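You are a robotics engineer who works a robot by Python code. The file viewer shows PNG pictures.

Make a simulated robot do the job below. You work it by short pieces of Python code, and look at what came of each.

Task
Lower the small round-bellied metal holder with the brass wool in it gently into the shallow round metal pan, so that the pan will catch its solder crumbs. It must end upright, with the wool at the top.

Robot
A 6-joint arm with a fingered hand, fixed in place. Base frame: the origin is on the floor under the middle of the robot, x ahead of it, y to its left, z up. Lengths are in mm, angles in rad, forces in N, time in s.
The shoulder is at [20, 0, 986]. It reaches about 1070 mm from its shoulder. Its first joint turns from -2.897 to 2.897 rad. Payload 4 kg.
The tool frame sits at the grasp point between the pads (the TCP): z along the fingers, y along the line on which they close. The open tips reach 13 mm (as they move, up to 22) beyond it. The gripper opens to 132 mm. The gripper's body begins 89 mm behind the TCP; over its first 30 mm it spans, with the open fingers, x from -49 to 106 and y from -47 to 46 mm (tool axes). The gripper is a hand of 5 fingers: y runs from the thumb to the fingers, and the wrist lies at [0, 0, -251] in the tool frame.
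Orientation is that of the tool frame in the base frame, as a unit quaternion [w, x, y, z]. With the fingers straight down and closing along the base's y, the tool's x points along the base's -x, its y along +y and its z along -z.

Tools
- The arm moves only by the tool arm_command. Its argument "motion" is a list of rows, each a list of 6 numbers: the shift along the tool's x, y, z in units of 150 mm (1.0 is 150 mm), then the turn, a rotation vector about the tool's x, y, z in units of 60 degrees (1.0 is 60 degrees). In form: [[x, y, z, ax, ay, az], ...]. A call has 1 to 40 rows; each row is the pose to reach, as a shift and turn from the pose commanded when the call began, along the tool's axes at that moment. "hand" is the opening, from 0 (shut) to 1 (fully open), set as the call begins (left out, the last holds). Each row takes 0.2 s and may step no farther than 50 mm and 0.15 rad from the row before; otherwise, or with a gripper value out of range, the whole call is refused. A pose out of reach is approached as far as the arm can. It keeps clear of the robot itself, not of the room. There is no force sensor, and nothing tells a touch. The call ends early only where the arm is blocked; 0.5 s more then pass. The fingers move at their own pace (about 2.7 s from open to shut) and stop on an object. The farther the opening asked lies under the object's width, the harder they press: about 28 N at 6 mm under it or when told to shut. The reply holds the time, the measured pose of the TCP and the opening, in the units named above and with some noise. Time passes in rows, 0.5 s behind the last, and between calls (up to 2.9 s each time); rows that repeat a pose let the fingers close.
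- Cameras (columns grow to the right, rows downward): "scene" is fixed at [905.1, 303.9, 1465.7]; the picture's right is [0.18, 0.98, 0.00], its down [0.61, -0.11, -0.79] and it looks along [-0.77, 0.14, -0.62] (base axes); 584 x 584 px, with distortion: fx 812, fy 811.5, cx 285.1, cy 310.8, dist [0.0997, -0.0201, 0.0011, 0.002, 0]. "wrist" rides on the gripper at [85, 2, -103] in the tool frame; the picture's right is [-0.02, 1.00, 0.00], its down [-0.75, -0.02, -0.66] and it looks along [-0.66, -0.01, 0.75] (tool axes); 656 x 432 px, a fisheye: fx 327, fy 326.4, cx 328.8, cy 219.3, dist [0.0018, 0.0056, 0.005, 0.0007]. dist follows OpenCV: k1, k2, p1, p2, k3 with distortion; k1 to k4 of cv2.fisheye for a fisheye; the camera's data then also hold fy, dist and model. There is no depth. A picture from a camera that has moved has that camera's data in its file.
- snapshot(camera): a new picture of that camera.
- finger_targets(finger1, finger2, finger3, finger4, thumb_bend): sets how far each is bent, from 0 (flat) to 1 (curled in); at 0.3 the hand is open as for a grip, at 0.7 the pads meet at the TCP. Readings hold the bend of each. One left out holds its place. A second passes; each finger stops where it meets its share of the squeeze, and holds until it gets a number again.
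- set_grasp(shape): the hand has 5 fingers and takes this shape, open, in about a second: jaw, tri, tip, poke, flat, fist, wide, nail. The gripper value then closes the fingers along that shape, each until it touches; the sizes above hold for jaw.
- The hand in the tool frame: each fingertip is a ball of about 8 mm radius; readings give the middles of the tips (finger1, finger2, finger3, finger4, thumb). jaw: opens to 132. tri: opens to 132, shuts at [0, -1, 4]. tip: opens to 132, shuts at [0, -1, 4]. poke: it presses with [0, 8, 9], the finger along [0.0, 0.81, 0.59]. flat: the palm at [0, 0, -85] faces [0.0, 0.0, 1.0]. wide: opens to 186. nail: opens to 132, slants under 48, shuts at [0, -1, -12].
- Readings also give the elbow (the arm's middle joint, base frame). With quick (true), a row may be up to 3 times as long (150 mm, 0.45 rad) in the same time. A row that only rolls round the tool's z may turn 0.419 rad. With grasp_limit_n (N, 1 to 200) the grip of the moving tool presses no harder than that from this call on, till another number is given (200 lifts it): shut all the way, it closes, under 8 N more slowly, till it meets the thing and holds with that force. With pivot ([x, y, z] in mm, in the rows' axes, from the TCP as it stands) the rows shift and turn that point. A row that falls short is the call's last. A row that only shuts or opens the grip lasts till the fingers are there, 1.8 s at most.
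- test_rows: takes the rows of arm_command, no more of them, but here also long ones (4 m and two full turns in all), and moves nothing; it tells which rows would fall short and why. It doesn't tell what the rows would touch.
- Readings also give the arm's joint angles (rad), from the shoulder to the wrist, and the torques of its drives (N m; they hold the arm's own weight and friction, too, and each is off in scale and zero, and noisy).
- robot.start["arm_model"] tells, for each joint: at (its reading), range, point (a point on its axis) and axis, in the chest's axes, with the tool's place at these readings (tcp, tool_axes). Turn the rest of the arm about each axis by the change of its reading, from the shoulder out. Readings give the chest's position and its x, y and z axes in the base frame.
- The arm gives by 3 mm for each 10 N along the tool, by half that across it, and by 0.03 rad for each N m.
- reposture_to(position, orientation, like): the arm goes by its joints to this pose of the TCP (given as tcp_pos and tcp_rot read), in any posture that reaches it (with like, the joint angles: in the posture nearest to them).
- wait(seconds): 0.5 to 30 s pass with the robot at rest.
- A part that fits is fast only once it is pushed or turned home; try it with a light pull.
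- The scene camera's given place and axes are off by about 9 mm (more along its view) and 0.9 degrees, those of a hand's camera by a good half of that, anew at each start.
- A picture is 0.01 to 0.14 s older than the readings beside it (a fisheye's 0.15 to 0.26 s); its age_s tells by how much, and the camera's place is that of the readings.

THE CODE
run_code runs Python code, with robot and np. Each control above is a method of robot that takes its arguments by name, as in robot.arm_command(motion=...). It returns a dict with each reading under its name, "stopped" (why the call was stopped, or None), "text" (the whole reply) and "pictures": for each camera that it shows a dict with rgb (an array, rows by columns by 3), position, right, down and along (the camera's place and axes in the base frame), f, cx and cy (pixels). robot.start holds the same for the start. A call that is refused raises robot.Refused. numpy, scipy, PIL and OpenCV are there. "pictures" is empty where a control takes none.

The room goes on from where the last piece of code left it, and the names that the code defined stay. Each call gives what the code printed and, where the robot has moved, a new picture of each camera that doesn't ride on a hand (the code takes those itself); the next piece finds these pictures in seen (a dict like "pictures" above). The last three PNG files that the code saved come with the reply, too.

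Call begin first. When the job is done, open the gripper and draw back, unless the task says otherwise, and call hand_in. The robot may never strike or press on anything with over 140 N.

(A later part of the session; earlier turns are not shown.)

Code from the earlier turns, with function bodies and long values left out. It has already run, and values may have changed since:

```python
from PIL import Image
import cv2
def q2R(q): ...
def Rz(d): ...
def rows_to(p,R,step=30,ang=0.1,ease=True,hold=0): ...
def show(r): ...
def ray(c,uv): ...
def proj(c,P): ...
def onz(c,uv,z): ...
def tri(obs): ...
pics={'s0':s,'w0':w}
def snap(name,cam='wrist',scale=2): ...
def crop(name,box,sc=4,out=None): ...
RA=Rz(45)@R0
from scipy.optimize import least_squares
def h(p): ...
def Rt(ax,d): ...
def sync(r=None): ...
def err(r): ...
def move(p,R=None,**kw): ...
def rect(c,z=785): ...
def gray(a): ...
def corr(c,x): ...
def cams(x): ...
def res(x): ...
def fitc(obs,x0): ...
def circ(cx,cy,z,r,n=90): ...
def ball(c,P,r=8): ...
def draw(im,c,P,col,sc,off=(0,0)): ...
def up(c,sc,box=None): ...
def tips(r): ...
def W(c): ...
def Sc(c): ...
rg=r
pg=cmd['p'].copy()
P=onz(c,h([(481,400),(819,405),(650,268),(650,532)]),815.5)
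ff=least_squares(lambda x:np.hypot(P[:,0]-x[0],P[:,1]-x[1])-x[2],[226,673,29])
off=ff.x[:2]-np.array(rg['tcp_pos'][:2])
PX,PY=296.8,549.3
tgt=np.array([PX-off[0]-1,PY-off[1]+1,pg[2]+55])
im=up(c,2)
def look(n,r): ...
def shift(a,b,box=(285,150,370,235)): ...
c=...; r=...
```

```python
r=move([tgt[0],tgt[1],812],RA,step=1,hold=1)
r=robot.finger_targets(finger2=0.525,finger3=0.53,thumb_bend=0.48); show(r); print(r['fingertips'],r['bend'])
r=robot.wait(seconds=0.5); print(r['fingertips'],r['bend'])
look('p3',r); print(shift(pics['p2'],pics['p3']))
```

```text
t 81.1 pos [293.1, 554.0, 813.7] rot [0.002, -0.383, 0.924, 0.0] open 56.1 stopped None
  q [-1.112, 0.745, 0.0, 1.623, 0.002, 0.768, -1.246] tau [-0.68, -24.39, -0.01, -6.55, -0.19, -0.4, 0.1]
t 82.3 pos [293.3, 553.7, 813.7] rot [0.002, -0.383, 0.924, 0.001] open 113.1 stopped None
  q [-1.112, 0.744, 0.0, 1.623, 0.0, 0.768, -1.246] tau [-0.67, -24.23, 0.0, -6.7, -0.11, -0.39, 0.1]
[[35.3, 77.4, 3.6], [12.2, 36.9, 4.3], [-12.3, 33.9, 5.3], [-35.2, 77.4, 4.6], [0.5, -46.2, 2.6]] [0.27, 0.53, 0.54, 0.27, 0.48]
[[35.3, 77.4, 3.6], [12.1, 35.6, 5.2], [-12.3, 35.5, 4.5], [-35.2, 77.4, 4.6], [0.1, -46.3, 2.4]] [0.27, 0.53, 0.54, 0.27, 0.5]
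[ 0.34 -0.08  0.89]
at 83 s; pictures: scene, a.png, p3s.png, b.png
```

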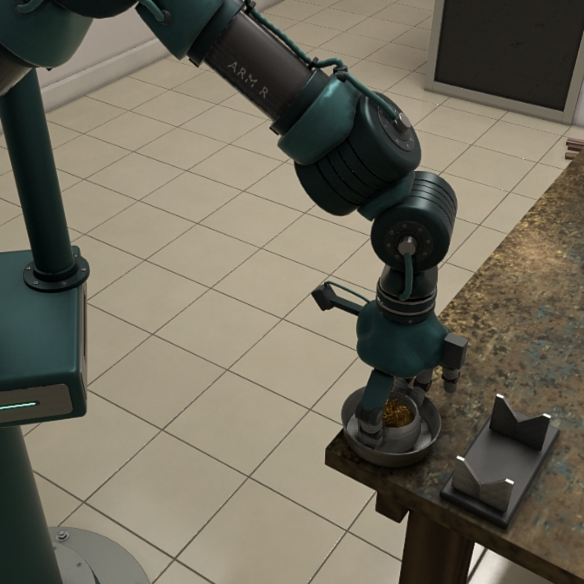

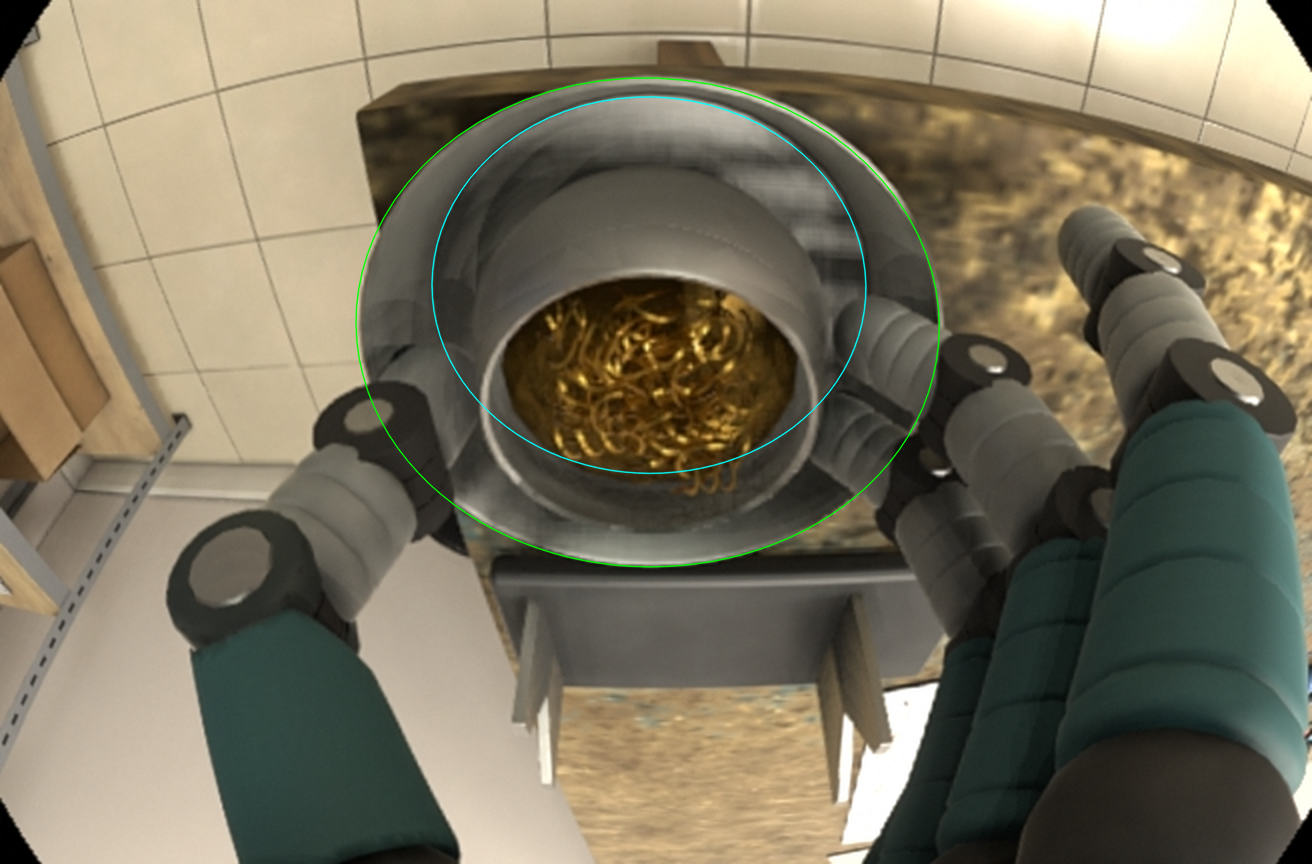

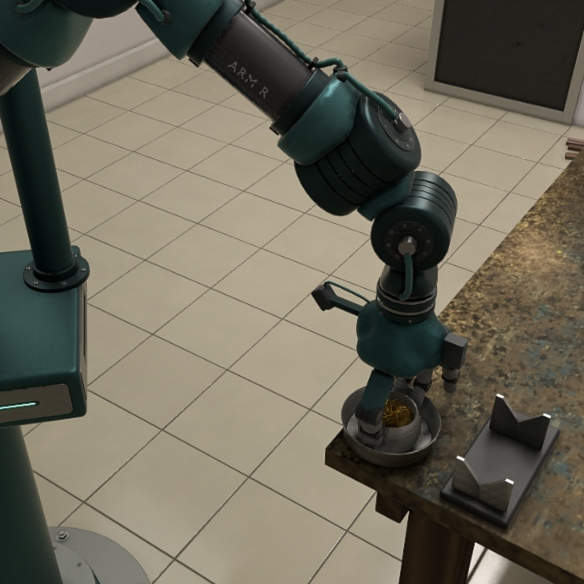

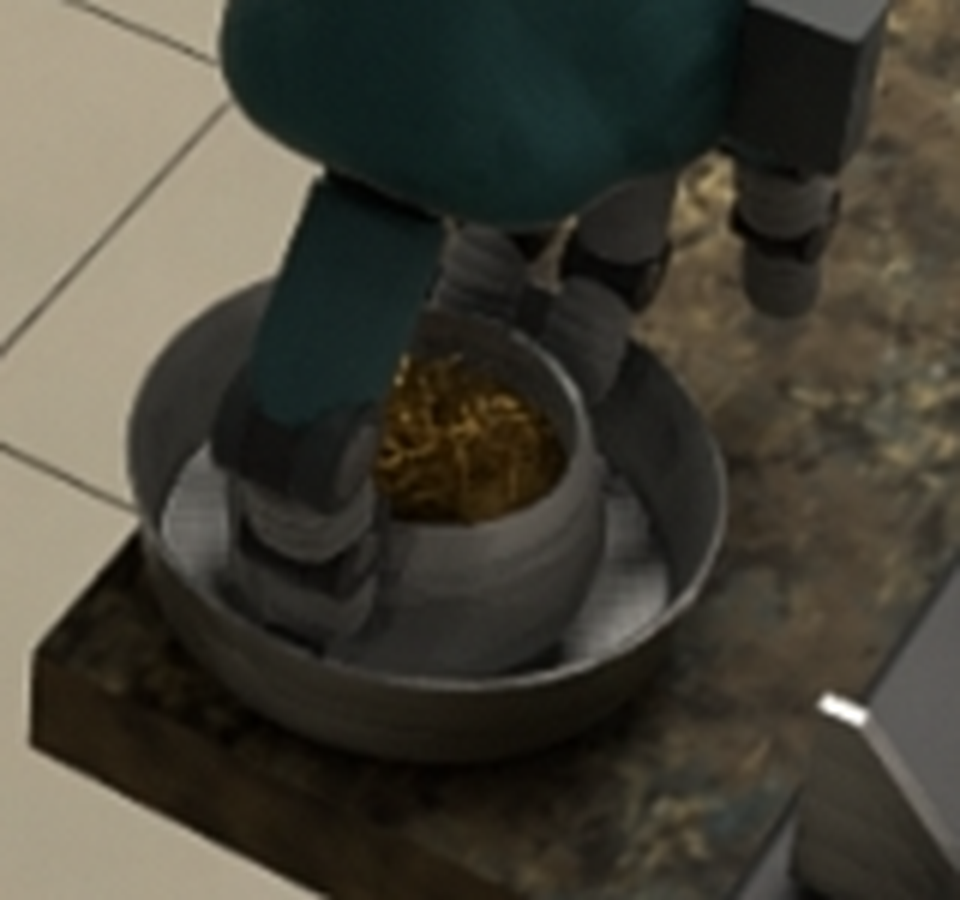

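```python
r=move([tgt[0],tgt[1],822],RA,step=3); print(r['fingertips'])
r=move([tgt[0],tgt[1],900],RA,step=14)
r=move([tgt[0],tgt[1],930],RA,step=14,hand=1.0,hold=4)
r=robot.wait(seconds=0.7); snap('f0',scale=1)
r=move([260,420,1020],RA); r=robot.wait(seconds=2.0); show(r)
c=snap('f1',scale=1); c2=snap('fs','scene',1)
box=(320,290,570,540)
a=up(pics['s0'],3,box); b=up(c2,3,box)
draw(b,Sc(c2),circ(PX,PY,806.7,56.1),(0,255,0),3,box[:2]); draw(b,Sc(c2),circ(PX,PY,819,29.5),(255,0,255),3,box[:2])
Image.fromarray(np.hstack([a,b])).save('b.png')
c=W(pics['f0']); im=up(c,2); draw(im,c,circ(PX,PY,806.7,56.1),(0,255,0),2); draw(im,c,circ(PX,PY,819,29.5),(255,0,255),2)
Image.fromarray(im).save('a.png')
```

```text
t 84.2 pos [293.9, 553.3, 822.2] rot [0.002, -0.383, 0.924, 0.0] open 113.0 stopped None
  q [-1.112, 0.731, 0.0, 1.618, 0.002, 0.785, -1.246] tau [-0.02, -24.84, 0.07, -7.06, -0.06, -0.25, 0.16]
[[35.3, 77.4, 3.6], [11.8, 37.1, 4.5], [-12.2, 36.1, 4.7], [-35.2, 77.4, 4.6], [0.6, -46.4, 2.9]]
t 86.4 pos [292.5, 552.9, 900.9] rot [0.002, -0.383, 0.924, 0.0] open 113.0 stopped None
  q [-1.112, 0.634, 0.0, 1.56, 0.002, 0.942, -1.246] tau [-1.0, -23.75, -0.32, -8.46, 0.09, -0.22, 0.12]
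t 88.2 pos [293.9, 552.8, 931.5] rot [0.002, -0.383, 0.924, 0.0] open 131.8 stopped None
  q [-1.112, 0.604, 0.0, 1.525, 0.002, 1.007, -1.246] tau [-1.17, -24.04, -0.57, -7.86, 0.07, -0.27, 0.26]
t 91.2 pos [261.1, 420.6, 1020.6] rot [0.002, -0.383, 0.924, 0.0] open 131.9 stopped None
  q [-1.049, 0.253, 0.0, 1.841, 0.002, 1.042, -1.309] tau [-0.12, -14.82, 0.65, -8.29, 0.05, -0.28, 0.14]
t 93.2 pos [261.2, 420.8, 1020.6] rot [0.002, -0.383, 0.924, 0.0] open 131.9 stopped None
  q [-1.049, 0.253, 0.0, 1.84, 0.002, 1.042, -1.309] tau [-0.55, -14.74, 0.67, -8.27, -0.03, -0.31, 0.25]
at 93 s; pictures: scene, fs.png, b.png, a.png
```

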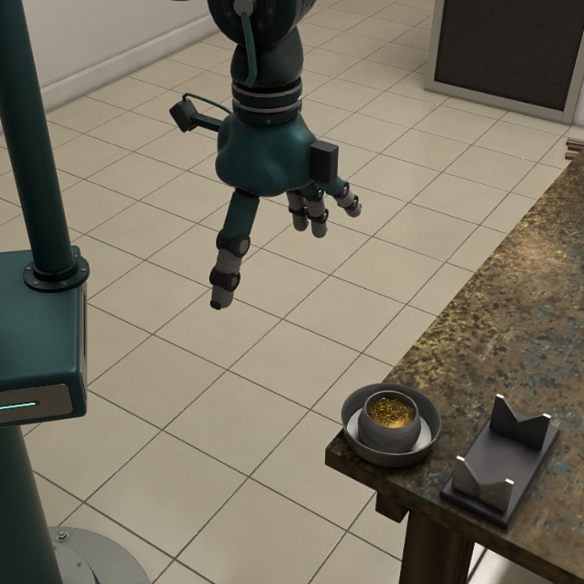

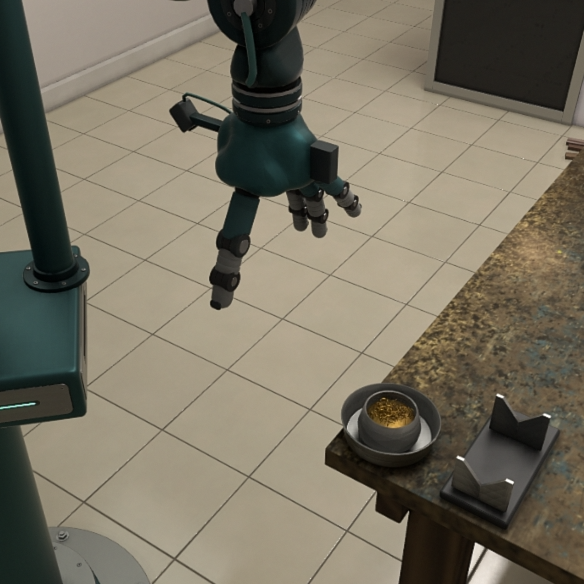

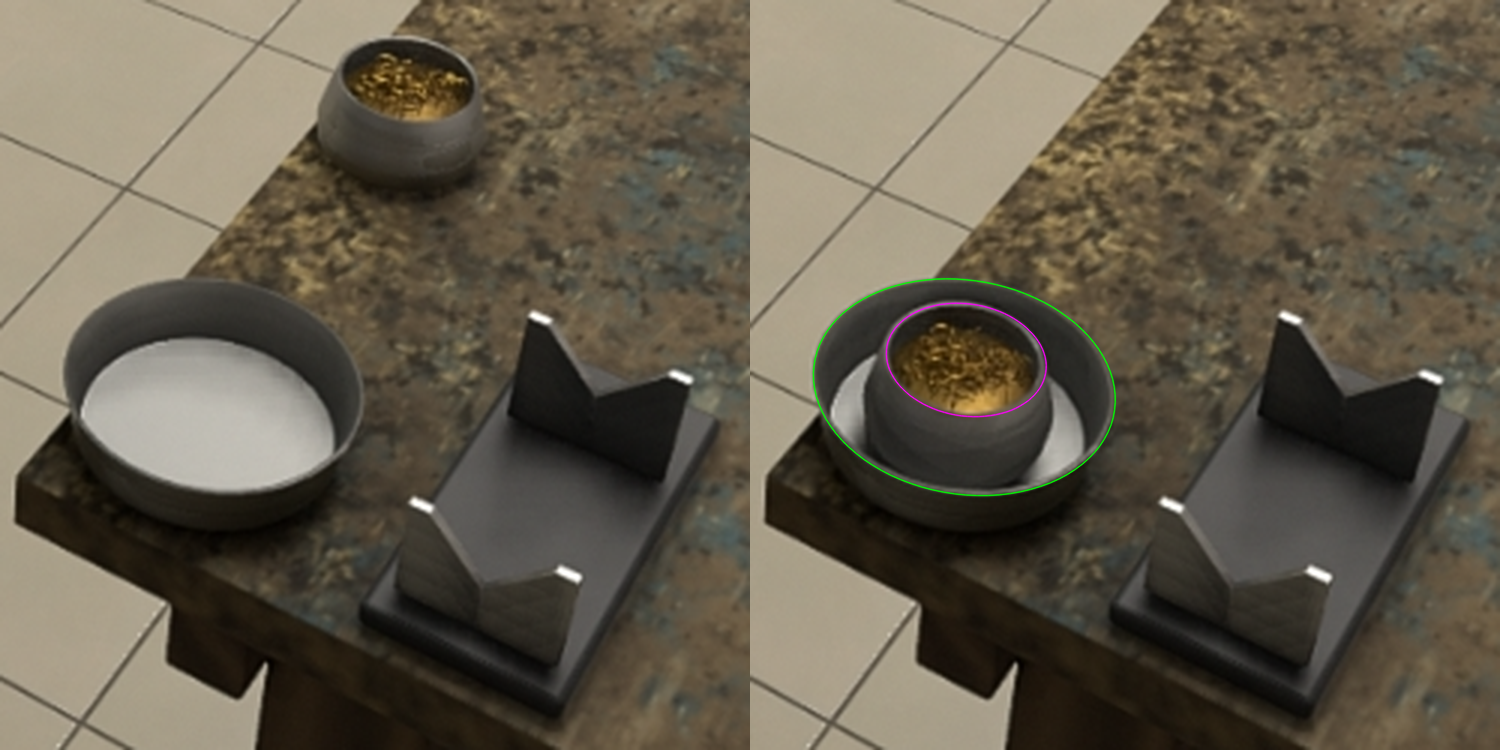

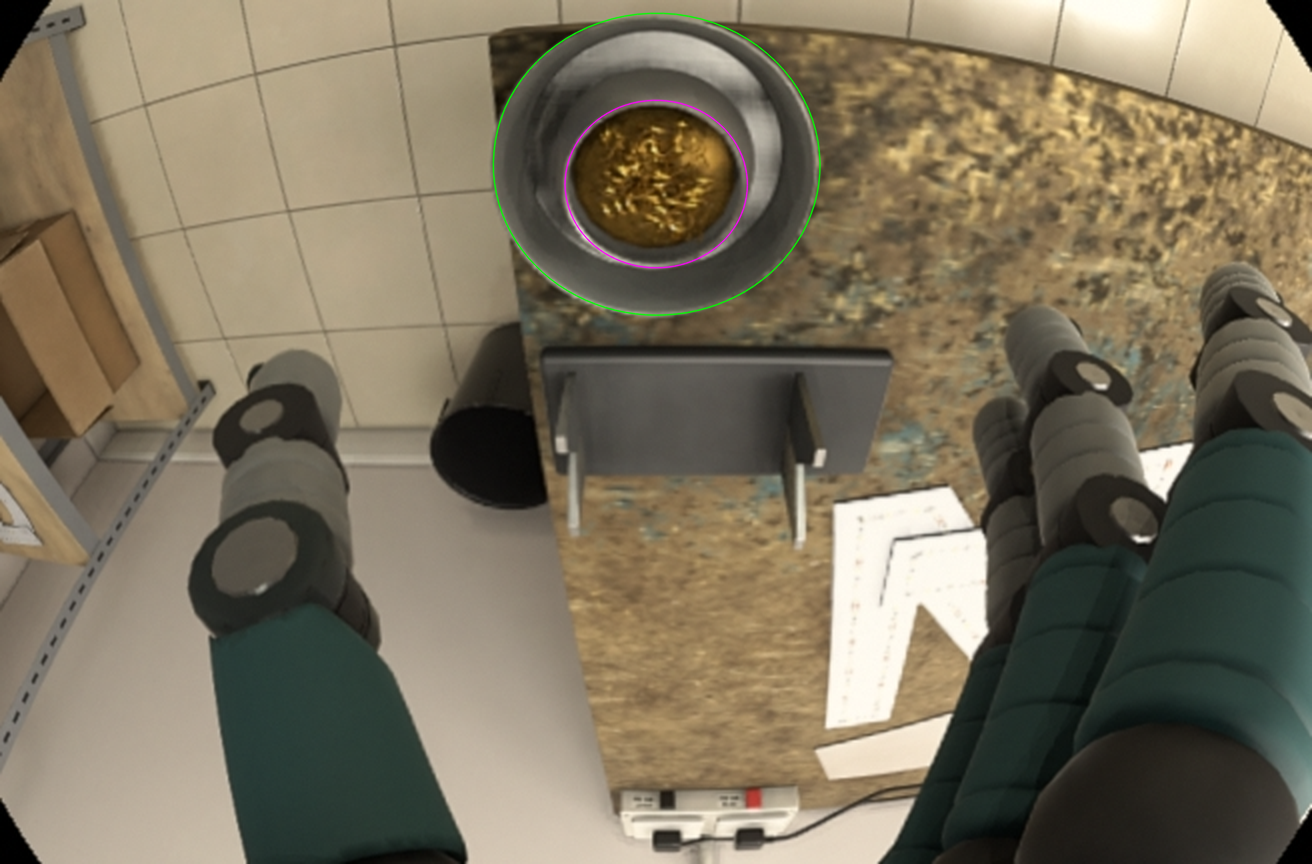

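Request:
hand_in()

```text
Handed in.
```

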